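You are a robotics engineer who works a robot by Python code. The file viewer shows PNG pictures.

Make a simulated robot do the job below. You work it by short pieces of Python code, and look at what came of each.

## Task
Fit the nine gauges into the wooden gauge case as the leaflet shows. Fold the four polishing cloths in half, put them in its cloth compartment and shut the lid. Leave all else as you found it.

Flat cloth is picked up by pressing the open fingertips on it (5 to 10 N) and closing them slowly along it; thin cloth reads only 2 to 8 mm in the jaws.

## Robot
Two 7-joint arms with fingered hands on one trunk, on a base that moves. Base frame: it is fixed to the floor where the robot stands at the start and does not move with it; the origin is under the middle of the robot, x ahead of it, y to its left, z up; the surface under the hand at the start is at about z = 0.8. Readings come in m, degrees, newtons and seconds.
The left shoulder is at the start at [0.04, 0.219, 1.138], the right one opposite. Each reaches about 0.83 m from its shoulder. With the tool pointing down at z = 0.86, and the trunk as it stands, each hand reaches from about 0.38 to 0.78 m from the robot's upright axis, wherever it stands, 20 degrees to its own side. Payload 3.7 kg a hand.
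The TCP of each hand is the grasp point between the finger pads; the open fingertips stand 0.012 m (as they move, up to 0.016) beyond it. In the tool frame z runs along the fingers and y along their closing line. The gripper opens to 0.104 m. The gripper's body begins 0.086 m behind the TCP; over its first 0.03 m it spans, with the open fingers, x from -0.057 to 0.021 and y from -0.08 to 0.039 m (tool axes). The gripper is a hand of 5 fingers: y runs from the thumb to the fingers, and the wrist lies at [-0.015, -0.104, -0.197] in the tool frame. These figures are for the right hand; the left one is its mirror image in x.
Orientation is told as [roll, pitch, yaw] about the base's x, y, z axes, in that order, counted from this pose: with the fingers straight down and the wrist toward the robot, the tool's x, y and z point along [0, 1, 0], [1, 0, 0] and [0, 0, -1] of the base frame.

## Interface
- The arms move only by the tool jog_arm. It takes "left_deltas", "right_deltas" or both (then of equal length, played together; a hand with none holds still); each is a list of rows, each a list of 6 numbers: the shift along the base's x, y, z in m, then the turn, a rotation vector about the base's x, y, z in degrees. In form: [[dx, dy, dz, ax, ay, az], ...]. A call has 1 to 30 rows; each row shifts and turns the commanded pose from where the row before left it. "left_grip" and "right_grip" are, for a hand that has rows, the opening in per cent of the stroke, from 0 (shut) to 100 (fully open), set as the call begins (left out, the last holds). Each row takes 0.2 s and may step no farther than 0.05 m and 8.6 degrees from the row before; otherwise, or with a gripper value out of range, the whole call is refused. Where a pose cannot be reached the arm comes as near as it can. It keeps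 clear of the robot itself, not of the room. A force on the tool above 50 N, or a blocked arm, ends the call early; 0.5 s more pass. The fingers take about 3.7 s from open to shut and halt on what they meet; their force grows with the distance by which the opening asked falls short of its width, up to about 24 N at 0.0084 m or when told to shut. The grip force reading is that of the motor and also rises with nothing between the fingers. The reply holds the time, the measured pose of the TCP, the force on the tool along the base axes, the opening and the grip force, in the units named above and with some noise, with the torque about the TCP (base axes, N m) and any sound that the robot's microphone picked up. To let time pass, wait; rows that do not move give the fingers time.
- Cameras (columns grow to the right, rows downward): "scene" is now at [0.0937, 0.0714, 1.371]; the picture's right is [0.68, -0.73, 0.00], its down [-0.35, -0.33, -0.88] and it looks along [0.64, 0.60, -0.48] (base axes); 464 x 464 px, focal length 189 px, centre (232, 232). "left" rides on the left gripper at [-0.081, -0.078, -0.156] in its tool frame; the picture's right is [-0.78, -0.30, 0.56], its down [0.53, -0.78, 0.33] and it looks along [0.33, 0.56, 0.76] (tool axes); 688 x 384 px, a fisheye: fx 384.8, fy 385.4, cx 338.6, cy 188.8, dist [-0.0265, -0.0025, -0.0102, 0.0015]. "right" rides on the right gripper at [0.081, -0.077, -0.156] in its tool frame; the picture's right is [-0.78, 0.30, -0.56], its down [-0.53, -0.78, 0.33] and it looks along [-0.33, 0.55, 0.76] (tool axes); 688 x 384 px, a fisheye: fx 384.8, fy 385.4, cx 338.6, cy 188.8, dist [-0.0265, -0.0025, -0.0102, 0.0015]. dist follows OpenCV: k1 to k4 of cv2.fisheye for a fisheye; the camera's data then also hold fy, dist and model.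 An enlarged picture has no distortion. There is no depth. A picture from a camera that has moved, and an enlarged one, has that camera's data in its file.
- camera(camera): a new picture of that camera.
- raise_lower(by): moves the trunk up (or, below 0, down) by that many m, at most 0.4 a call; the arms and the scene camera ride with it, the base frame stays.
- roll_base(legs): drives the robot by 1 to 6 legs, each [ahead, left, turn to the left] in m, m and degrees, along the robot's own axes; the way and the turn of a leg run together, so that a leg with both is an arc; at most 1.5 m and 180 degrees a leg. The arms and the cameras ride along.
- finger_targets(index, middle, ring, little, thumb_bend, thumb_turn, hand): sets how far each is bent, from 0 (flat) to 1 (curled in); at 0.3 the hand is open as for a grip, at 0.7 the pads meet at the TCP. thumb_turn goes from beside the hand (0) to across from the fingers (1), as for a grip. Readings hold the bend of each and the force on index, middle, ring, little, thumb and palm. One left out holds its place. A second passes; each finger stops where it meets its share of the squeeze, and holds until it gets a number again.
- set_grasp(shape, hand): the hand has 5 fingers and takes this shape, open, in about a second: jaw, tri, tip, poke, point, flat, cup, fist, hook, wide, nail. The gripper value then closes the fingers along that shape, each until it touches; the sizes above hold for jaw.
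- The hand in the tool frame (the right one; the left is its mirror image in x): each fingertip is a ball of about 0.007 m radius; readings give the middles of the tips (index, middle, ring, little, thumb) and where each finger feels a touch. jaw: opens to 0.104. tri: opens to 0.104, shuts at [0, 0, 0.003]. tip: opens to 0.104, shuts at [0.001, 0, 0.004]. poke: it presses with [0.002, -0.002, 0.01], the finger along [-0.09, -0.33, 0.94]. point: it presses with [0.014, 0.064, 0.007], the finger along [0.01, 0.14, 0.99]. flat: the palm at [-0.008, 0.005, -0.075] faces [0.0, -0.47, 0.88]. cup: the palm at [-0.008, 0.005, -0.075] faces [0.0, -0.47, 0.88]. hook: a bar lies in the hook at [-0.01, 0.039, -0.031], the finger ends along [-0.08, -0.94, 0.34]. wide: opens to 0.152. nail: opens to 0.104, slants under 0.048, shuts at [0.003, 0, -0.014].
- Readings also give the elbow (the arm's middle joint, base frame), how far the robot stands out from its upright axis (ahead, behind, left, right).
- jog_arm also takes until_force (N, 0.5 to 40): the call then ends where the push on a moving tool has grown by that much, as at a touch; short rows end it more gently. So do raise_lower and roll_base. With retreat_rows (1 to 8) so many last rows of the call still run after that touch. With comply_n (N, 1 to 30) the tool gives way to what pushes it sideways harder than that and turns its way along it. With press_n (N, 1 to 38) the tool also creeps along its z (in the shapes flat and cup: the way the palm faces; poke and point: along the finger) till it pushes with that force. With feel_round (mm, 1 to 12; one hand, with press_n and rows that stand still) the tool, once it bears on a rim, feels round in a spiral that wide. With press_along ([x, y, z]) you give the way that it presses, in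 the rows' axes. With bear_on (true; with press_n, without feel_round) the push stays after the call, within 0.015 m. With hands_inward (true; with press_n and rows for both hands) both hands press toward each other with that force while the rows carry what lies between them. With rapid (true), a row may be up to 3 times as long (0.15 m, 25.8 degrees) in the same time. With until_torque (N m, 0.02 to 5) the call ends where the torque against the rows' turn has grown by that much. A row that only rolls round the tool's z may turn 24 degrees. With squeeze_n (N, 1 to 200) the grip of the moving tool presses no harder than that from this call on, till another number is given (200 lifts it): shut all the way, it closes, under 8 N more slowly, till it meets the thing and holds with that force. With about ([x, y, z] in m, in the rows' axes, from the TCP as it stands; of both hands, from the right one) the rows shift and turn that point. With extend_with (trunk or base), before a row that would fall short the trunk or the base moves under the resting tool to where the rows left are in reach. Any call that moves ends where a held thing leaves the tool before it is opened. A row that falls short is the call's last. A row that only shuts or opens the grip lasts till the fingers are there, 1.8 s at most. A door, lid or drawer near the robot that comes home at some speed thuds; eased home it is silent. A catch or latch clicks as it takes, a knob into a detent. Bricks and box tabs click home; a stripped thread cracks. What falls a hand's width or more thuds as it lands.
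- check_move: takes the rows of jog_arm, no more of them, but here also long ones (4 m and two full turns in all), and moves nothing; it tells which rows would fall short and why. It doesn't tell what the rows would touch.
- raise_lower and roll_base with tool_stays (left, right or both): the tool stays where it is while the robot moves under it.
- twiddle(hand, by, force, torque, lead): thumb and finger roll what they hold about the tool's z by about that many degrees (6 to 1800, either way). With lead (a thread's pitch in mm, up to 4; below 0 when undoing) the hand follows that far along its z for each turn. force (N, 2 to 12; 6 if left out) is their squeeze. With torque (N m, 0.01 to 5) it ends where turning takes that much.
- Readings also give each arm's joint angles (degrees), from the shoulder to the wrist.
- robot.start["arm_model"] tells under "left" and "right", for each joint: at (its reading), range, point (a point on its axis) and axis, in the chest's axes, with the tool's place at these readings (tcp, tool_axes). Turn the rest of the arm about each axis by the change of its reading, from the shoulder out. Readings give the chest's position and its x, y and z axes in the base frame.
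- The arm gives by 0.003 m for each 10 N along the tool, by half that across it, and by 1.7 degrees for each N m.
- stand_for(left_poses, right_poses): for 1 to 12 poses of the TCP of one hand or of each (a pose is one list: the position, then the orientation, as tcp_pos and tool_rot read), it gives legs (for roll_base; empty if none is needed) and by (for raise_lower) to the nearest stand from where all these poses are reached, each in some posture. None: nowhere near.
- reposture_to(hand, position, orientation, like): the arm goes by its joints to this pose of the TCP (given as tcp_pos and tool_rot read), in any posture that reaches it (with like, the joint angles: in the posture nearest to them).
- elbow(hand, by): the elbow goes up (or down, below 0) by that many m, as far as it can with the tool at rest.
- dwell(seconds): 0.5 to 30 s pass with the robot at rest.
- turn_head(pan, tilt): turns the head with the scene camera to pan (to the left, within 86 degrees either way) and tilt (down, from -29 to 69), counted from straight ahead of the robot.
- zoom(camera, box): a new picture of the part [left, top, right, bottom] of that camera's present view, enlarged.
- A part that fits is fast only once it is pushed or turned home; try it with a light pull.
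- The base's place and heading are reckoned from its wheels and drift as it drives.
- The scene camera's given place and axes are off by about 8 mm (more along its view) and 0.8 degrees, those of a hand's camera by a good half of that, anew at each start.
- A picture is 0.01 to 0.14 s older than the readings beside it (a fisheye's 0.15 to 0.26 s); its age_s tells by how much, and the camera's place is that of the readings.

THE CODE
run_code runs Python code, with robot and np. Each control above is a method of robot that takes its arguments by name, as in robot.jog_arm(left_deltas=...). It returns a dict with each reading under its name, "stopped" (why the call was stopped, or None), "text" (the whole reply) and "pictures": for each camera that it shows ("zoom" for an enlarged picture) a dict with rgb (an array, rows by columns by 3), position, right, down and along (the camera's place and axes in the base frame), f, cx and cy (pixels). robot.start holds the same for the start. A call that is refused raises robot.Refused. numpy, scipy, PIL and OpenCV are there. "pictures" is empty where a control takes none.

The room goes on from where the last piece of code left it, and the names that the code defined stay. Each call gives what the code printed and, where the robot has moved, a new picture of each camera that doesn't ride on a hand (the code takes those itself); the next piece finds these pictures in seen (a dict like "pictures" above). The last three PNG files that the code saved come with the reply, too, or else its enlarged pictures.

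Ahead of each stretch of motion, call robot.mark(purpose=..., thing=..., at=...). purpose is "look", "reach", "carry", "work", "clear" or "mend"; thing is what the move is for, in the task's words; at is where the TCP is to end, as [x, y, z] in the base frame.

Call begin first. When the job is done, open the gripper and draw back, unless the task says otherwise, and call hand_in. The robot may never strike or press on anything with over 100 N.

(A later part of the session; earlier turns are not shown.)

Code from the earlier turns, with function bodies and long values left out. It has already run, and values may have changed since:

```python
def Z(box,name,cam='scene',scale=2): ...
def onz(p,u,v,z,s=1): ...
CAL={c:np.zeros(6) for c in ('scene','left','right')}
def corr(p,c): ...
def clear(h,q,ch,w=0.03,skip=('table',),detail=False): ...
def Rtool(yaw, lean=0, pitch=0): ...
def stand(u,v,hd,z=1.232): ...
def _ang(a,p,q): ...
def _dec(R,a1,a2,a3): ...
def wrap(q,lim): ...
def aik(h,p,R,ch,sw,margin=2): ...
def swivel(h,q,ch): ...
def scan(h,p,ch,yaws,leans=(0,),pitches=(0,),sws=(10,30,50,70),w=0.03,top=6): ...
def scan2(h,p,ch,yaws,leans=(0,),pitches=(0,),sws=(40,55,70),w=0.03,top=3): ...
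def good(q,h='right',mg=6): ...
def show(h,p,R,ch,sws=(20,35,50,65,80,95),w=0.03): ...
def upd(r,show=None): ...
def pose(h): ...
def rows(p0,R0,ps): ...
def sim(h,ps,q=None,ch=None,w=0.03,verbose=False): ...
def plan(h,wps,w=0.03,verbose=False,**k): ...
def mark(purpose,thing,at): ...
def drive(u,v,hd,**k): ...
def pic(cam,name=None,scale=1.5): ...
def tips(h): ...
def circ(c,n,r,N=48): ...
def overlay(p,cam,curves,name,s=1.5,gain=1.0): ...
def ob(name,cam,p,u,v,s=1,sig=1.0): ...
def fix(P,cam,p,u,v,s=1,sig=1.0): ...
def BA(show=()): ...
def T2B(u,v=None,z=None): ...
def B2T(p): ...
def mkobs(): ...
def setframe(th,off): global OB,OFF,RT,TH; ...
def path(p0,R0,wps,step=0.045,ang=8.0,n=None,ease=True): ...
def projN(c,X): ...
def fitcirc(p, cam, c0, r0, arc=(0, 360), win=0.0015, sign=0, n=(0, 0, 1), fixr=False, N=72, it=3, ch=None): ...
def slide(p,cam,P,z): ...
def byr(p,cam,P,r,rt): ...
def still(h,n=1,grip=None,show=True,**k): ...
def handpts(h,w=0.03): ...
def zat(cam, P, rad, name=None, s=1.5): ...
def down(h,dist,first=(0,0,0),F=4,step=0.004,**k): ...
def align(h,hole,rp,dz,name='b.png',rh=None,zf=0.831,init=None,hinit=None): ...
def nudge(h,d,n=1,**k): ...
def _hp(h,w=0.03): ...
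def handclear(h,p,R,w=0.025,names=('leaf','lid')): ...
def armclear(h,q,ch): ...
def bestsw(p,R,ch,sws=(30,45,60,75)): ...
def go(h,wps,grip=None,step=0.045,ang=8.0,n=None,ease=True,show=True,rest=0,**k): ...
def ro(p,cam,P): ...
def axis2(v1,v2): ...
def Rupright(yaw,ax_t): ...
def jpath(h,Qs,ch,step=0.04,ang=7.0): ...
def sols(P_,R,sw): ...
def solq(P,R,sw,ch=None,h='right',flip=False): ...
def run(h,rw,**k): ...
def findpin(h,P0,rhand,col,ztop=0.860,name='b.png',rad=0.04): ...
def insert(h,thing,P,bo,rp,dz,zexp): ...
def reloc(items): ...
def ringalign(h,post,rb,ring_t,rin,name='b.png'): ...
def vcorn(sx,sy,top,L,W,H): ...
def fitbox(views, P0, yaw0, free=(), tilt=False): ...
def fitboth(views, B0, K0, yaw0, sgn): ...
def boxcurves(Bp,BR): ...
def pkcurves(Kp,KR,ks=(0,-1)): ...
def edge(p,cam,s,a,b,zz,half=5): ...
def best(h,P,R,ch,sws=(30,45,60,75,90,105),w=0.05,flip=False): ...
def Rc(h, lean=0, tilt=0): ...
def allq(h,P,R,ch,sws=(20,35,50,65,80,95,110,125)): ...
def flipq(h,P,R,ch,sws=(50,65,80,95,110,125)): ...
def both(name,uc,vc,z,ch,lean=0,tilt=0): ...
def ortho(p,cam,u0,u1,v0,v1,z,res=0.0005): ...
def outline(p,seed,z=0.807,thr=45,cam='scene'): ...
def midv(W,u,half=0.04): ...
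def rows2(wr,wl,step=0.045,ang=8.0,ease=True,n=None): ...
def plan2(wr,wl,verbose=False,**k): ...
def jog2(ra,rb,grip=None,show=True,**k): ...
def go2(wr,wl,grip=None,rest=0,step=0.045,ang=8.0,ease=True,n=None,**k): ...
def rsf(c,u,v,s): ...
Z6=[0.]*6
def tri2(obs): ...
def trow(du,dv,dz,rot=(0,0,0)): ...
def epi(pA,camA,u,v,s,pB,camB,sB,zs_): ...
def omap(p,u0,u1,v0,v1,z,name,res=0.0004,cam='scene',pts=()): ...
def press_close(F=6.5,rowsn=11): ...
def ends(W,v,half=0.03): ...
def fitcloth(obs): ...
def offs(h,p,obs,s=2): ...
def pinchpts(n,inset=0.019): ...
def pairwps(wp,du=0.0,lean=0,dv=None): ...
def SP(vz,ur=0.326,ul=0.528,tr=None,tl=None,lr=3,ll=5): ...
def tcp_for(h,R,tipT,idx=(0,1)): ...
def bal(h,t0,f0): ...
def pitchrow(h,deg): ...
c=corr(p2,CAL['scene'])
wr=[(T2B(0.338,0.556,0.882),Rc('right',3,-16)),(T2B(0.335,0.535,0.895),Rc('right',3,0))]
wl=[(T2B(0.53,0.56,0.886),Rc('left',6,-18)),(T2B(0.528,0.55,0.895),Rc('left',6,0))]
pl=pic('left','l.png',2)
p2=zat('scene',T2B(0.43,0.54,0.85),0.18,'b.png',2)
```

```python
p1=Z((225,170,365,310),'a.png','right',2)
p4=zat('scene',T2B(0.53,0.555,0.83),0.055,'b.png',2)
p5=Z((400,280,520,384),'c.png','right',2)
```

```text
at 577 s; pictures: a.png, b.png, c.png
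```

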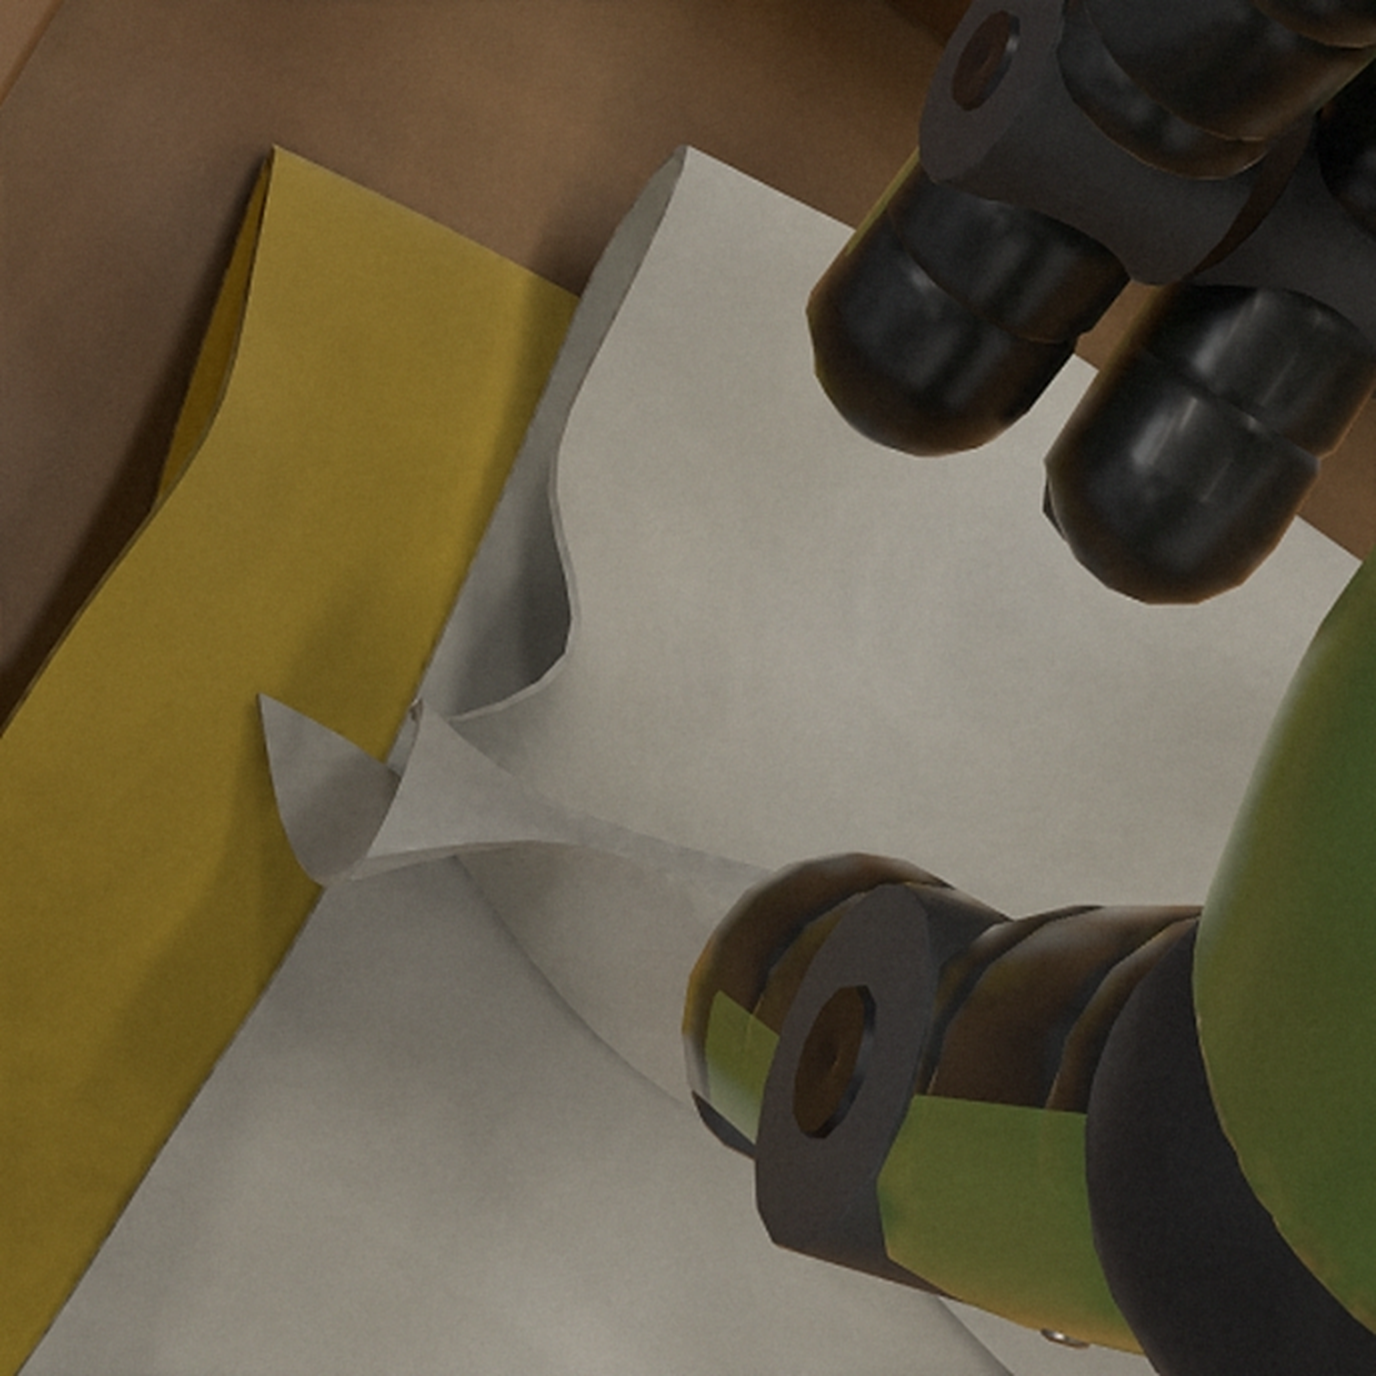

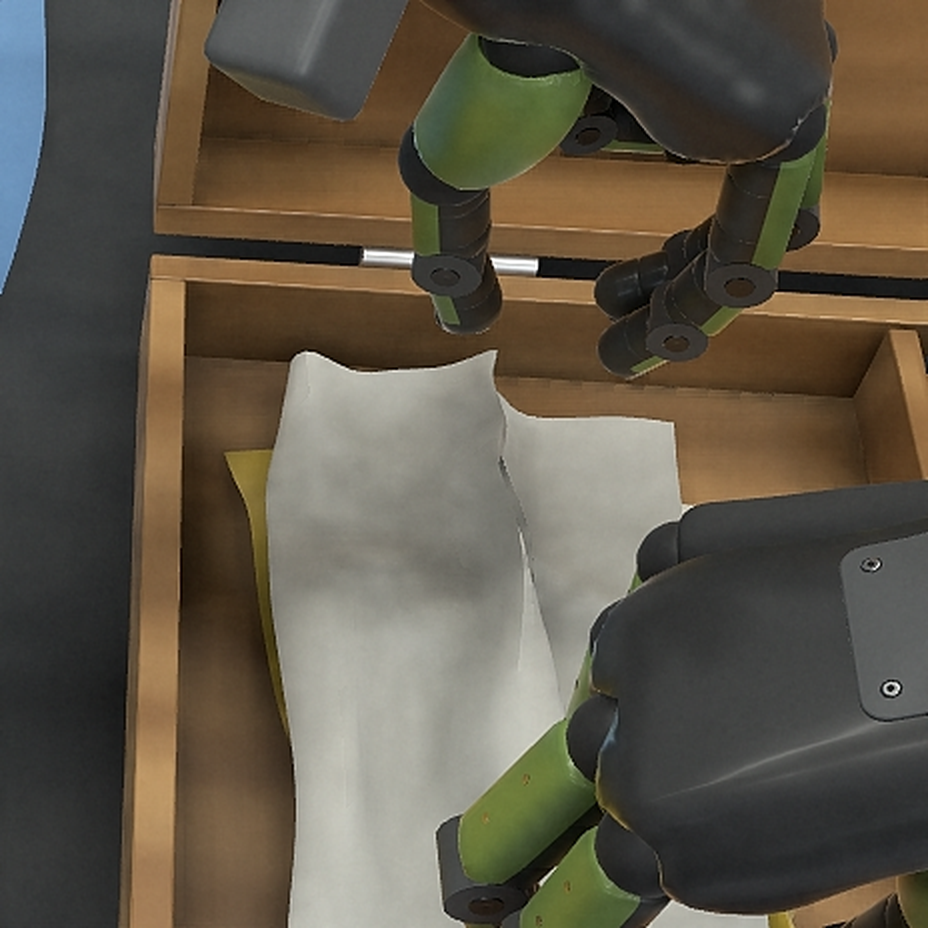

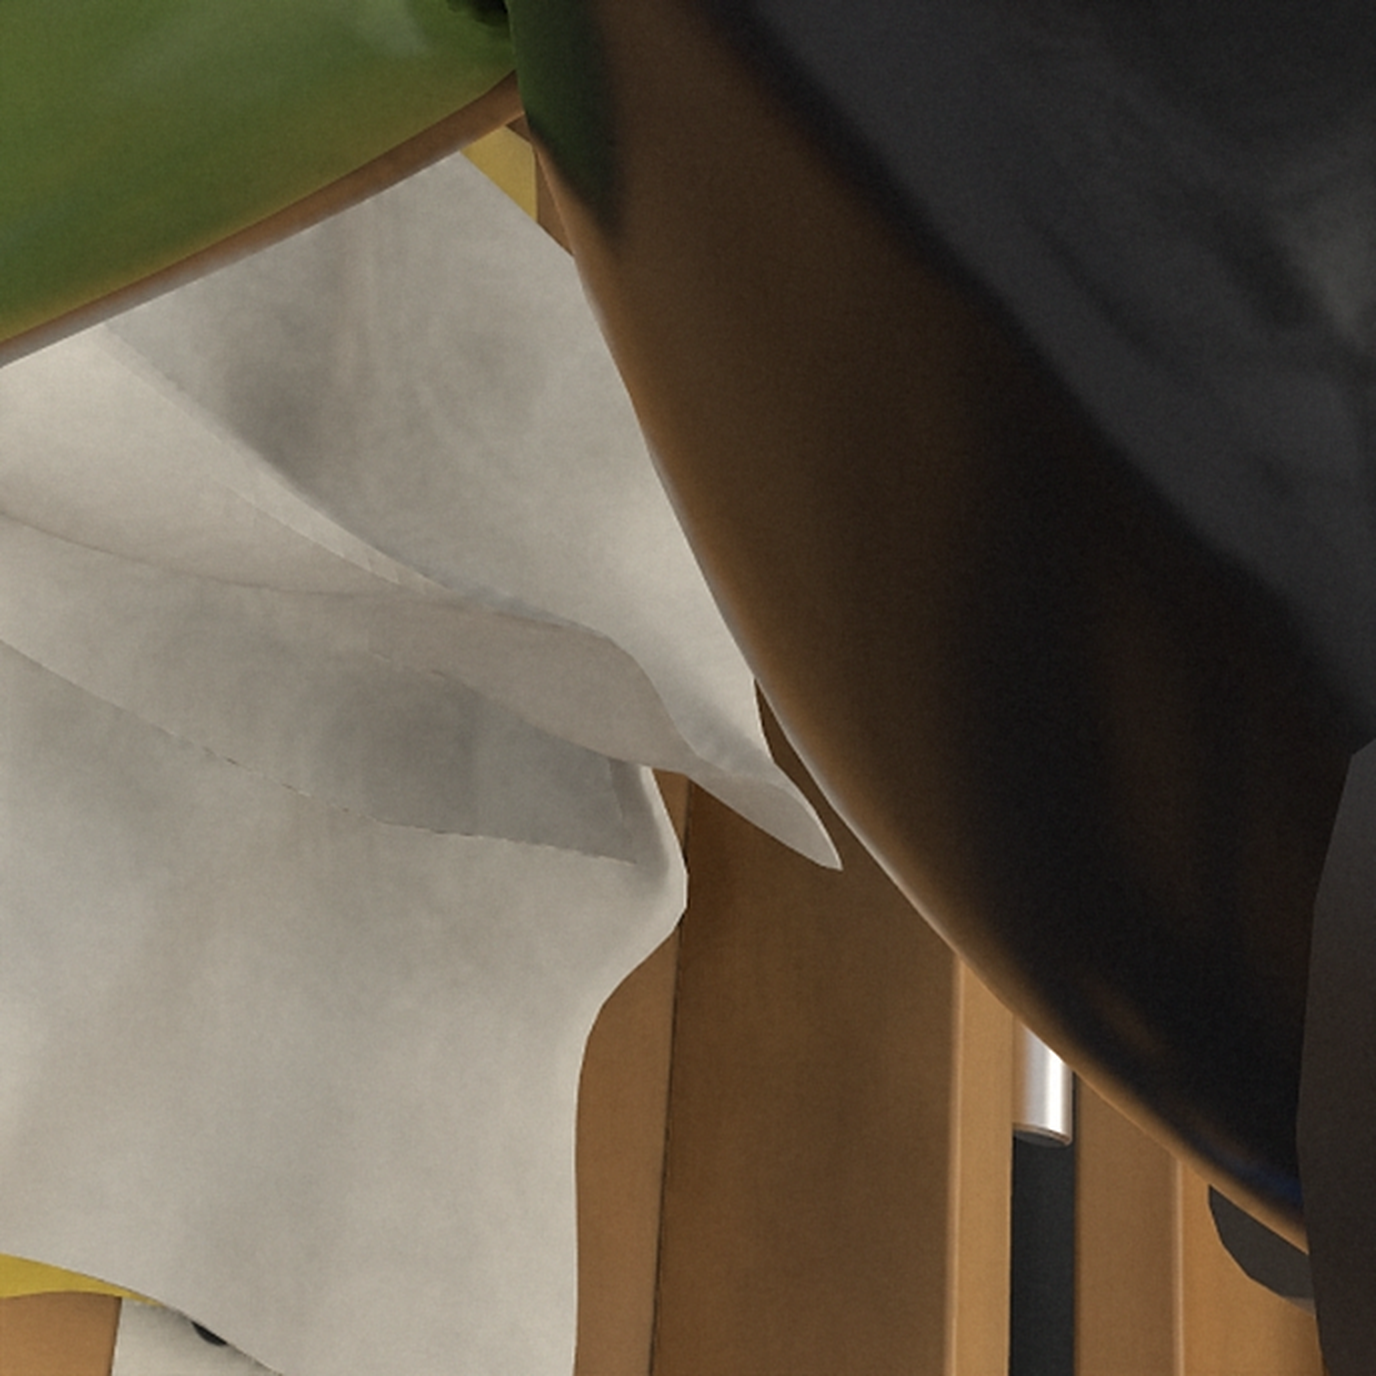

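```python
import inspect
ps=zat('scene',T2B(0.44,0.54,0.82),0.2,'a.png',2)
pr=pic('right','b.png',1.5); pl=pic('left','c.png',1.5)
print(B2T(pose('right')[0]),B2T(pose('left')[0]))
```

```text
[0.3351 0.5349 0.8936] [0.5281 0.5501 0.8942]
at 577 s; pictures: a.png, b.png, c.png
```

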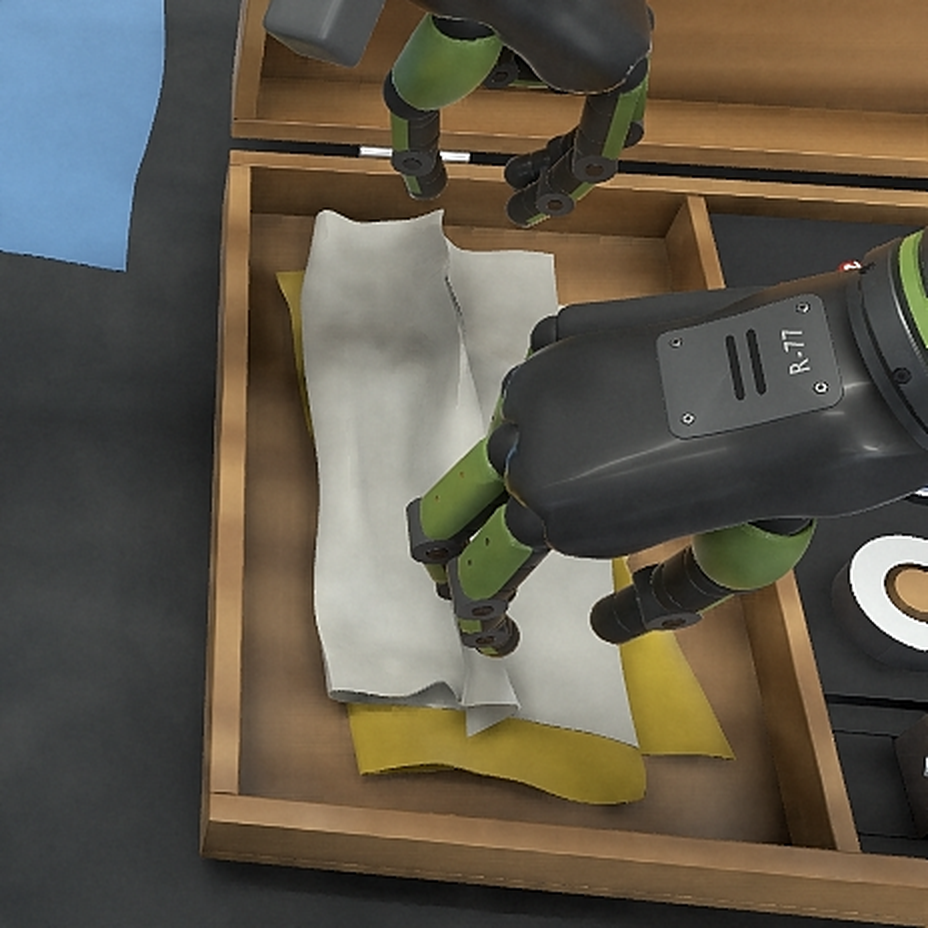

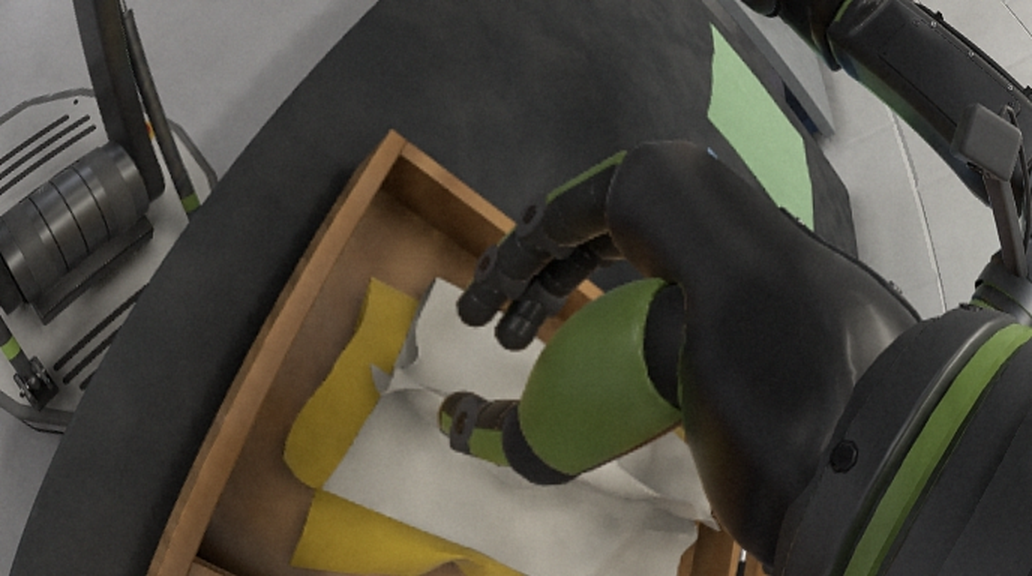

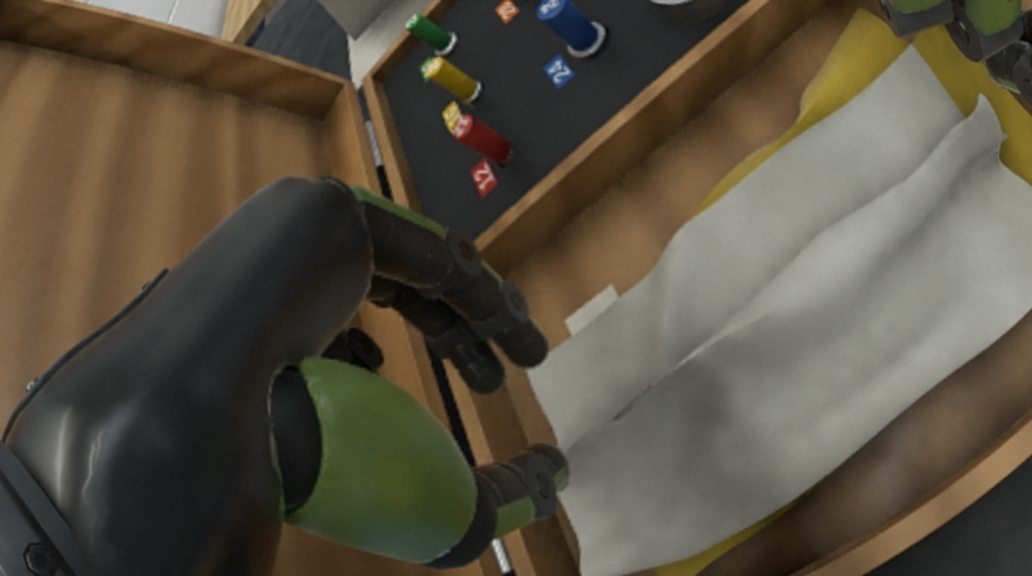

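```python
p1=zat('scene',T2B(0.335,0.54,0.82),0.06,'a.png',2)
p2=zat('scene',T2B(0.55,0.55,0.82),0.06,'b.png',2)
p3=zat('right',T2B(0.335,0.545,0.82),0.04,'c.png',2)
print(p1['rgb'].shape,p3['rgb'].shape)
```

```text
(464, 464, 3) (688, 688, 3)
at 577 s; pictures: a.png, b.png, c.png
```

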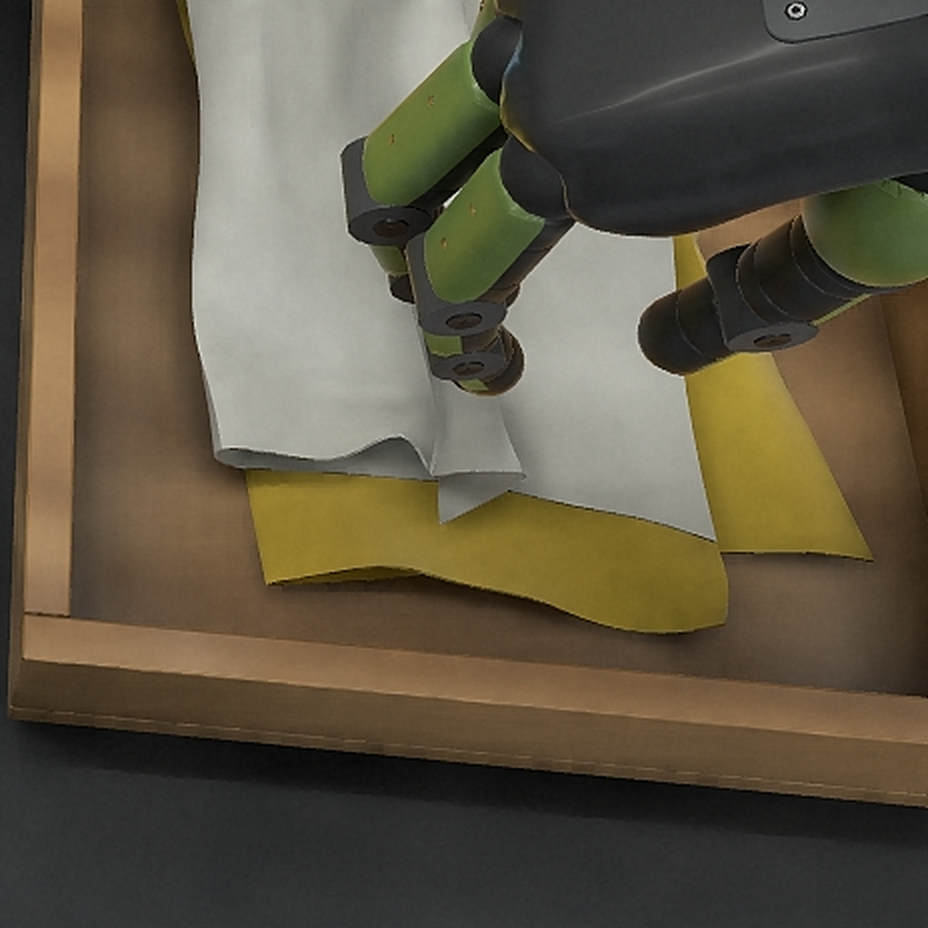

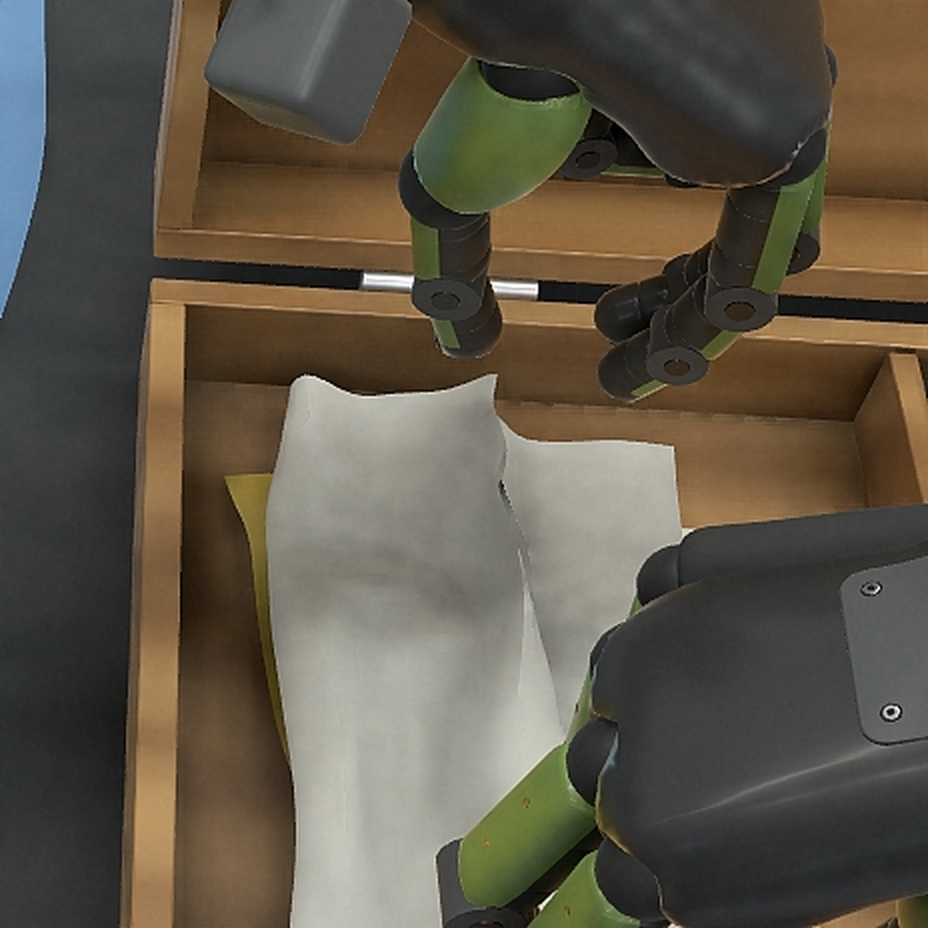

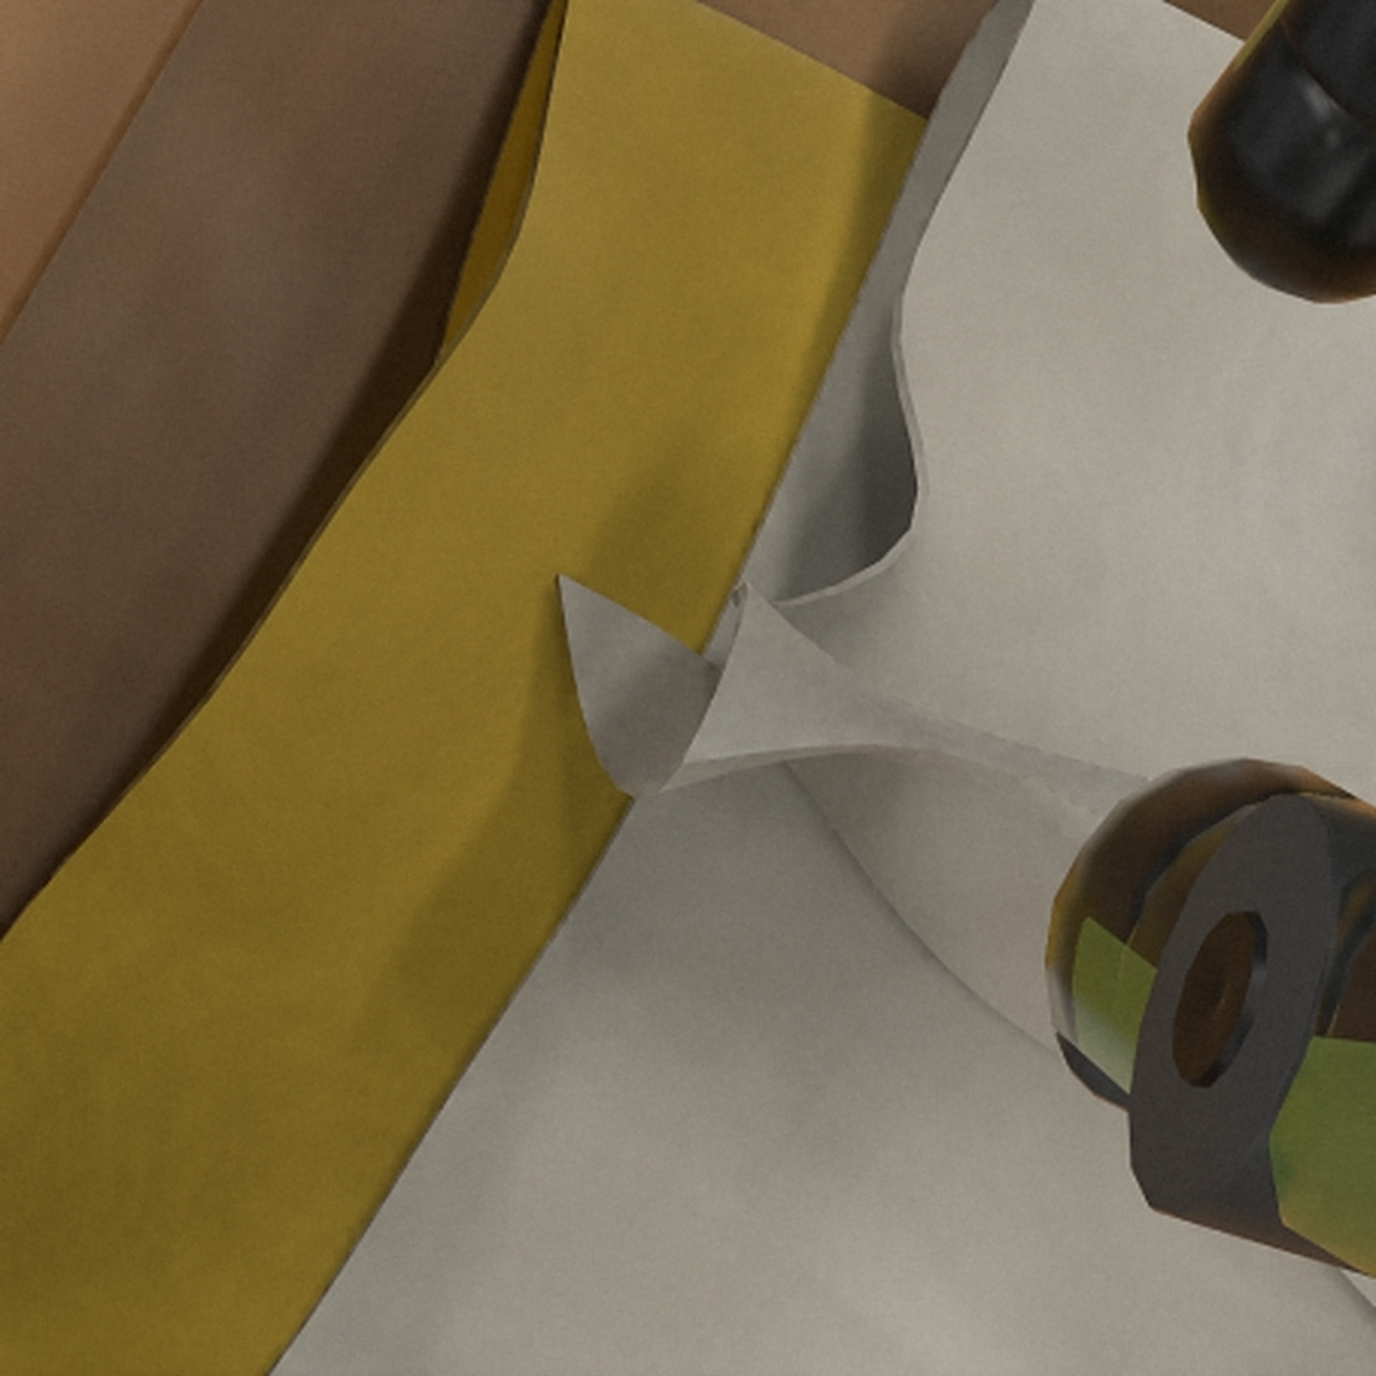

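```python
print('tip',tri2([(p1,'scene',441,523,2),(p3,'right',560,575,2)]))
print('flare -v',tri2([(p1,'scene',525,475,2),(p3,'right',660,790,2)]))
print('flare +v',tri2([(p1,'scene',437,475,2),(p3,'right',745,585,2)]))
c=corr(p3,CAL['right'])
for x,y in [(790,765),(900,920),(1055,1055),(1340,1280),(635,797),(275,1370)]: print((x,y),B2T(onz(c,x,y,0.82,2)))
c=corr(p2,CAL['scene'])
for x,y in [(520,437),(505,470),(500,485),(530,590),(560,720),(673,447)]: print((x,y),B2T(onz(c,x,y,0.82,2)))
p4=zat('left',T2B(0.53,0.545,0.82),0.05,'a.png',1.7)
p5=zat('right',T2B(0.42,0.535,0.82),0.07,'b.png',1.7)
p6=zat('left',T2B(0.40,0.535,0.82),0.07,'c.png',1.7)
print([B2T(t).round(4) for t in tips('right')],[B2T(t).round(4) for t in tips('left')])
```

```text
tip (array([0.3244, 0.5457, 0.8139]), np.float64(2.6))
flare -v (array([0.3305, 0.5308, 0.8306]), np.float64(3.1))
flare +v (array([0.3328, 0.548 , 0.8219]), np.float64(0.9))
(790, 765) [0.3411 0.5402 0.82  ]
(900, 920) [0.3519 0.5352 0.82  ]
(1055, 1055) [0.3653 0.5326 0.82  ]
(1340, 1280) [0.3904 0.5291 0.82  ]
(635, 797) [0.3328 0.5336 0.82  ]
(275, 1370) [0.3281 0.4957 0.82  ]
(520, 437) [0.562 0.537 0.82 ]
(505, 470) [0.5489 0.5419 0.82  ]
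(500, 485) [0.5431 0.5436 0.82  ]
(530, 590) [0.506  0.5375 0.82  ]
(560, 720) [0.4633 0.5324 0.82  ]
(673, 447) [0.5625 0.4939 0.82  ]
[array([0.3255, 0.5547, 0.8892]), array([0.3432, 0.554 , 0.8901]), array([0.3566, 0.5283, 0.9504]), array([0.3696, 0.5268, 0.9573]), array([0.3352, 0.5154, 0.8915])] [array([0.5191, 0.5312, 0.8896]), array([0.5374, 0.5311, 0.8908]), array([0.5476, 0.5569, 0.9526]), array([0.5573, 0.5596, 0.96  ]), array([0.5292, 0.5695, 0.8902])]
at 577 s; pictures: a.png, b.png, c.png
```

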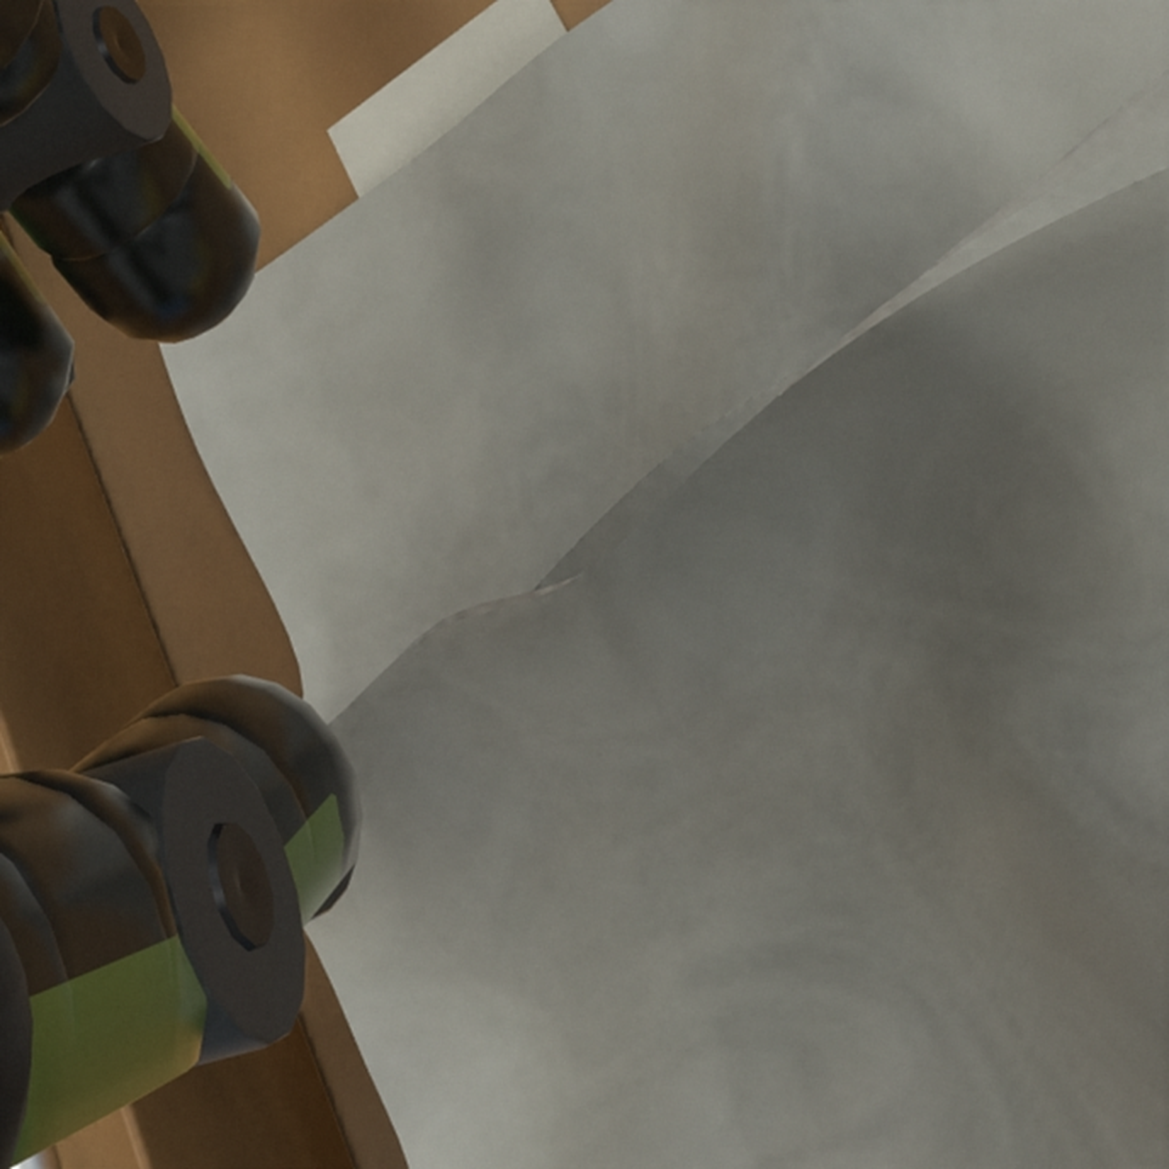

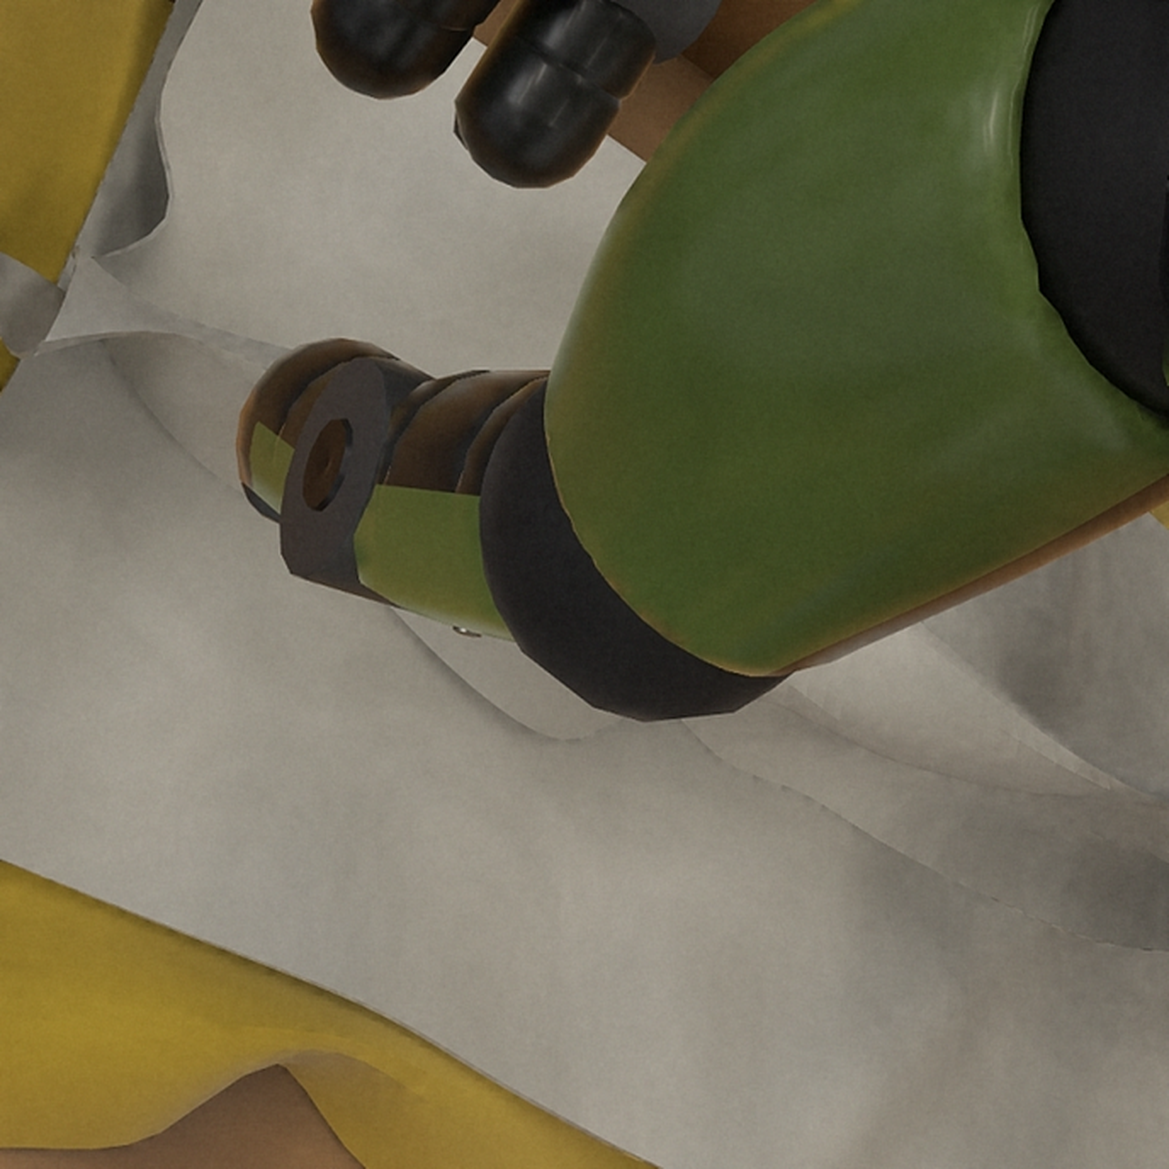

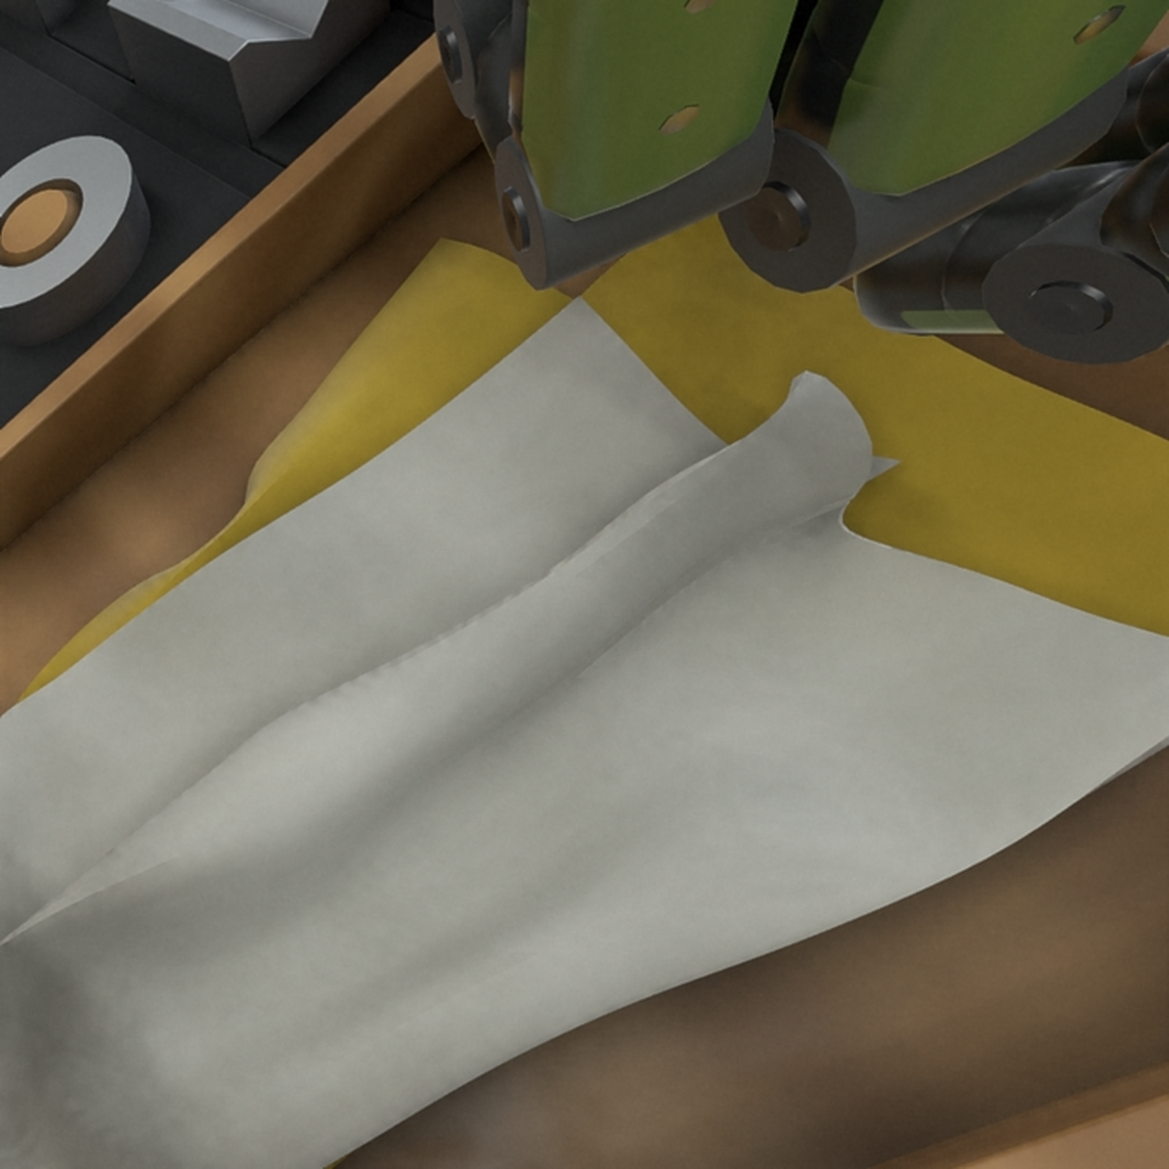

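```python
p7=zat('right',T2B(0.51,0.535,0.82),0.075,'a.png',1.7)
c=corr(p5,CAL['right'])
for x,y in [(400,610),(570,738),(680,720),(800,800),(1000,910),(1160,950)]: print((x,y),B2T(onz(c,x,y,0.818,1.7)))
```

```text
(400, 610) [0.3926 0.5306 0.818 ]
(570, 738) [0.423 0.527 0.818]
(680, 720) [0.4398 0.5365 0.818 ]
(800, 800) [0.4636 0.5351 0.818 ]
(1000, 910) [0.5058 0.5358 0.818 ]
(1160, 950) [0.5417 0.543  0.818 ]
at 577 s; pictures: a.png
```

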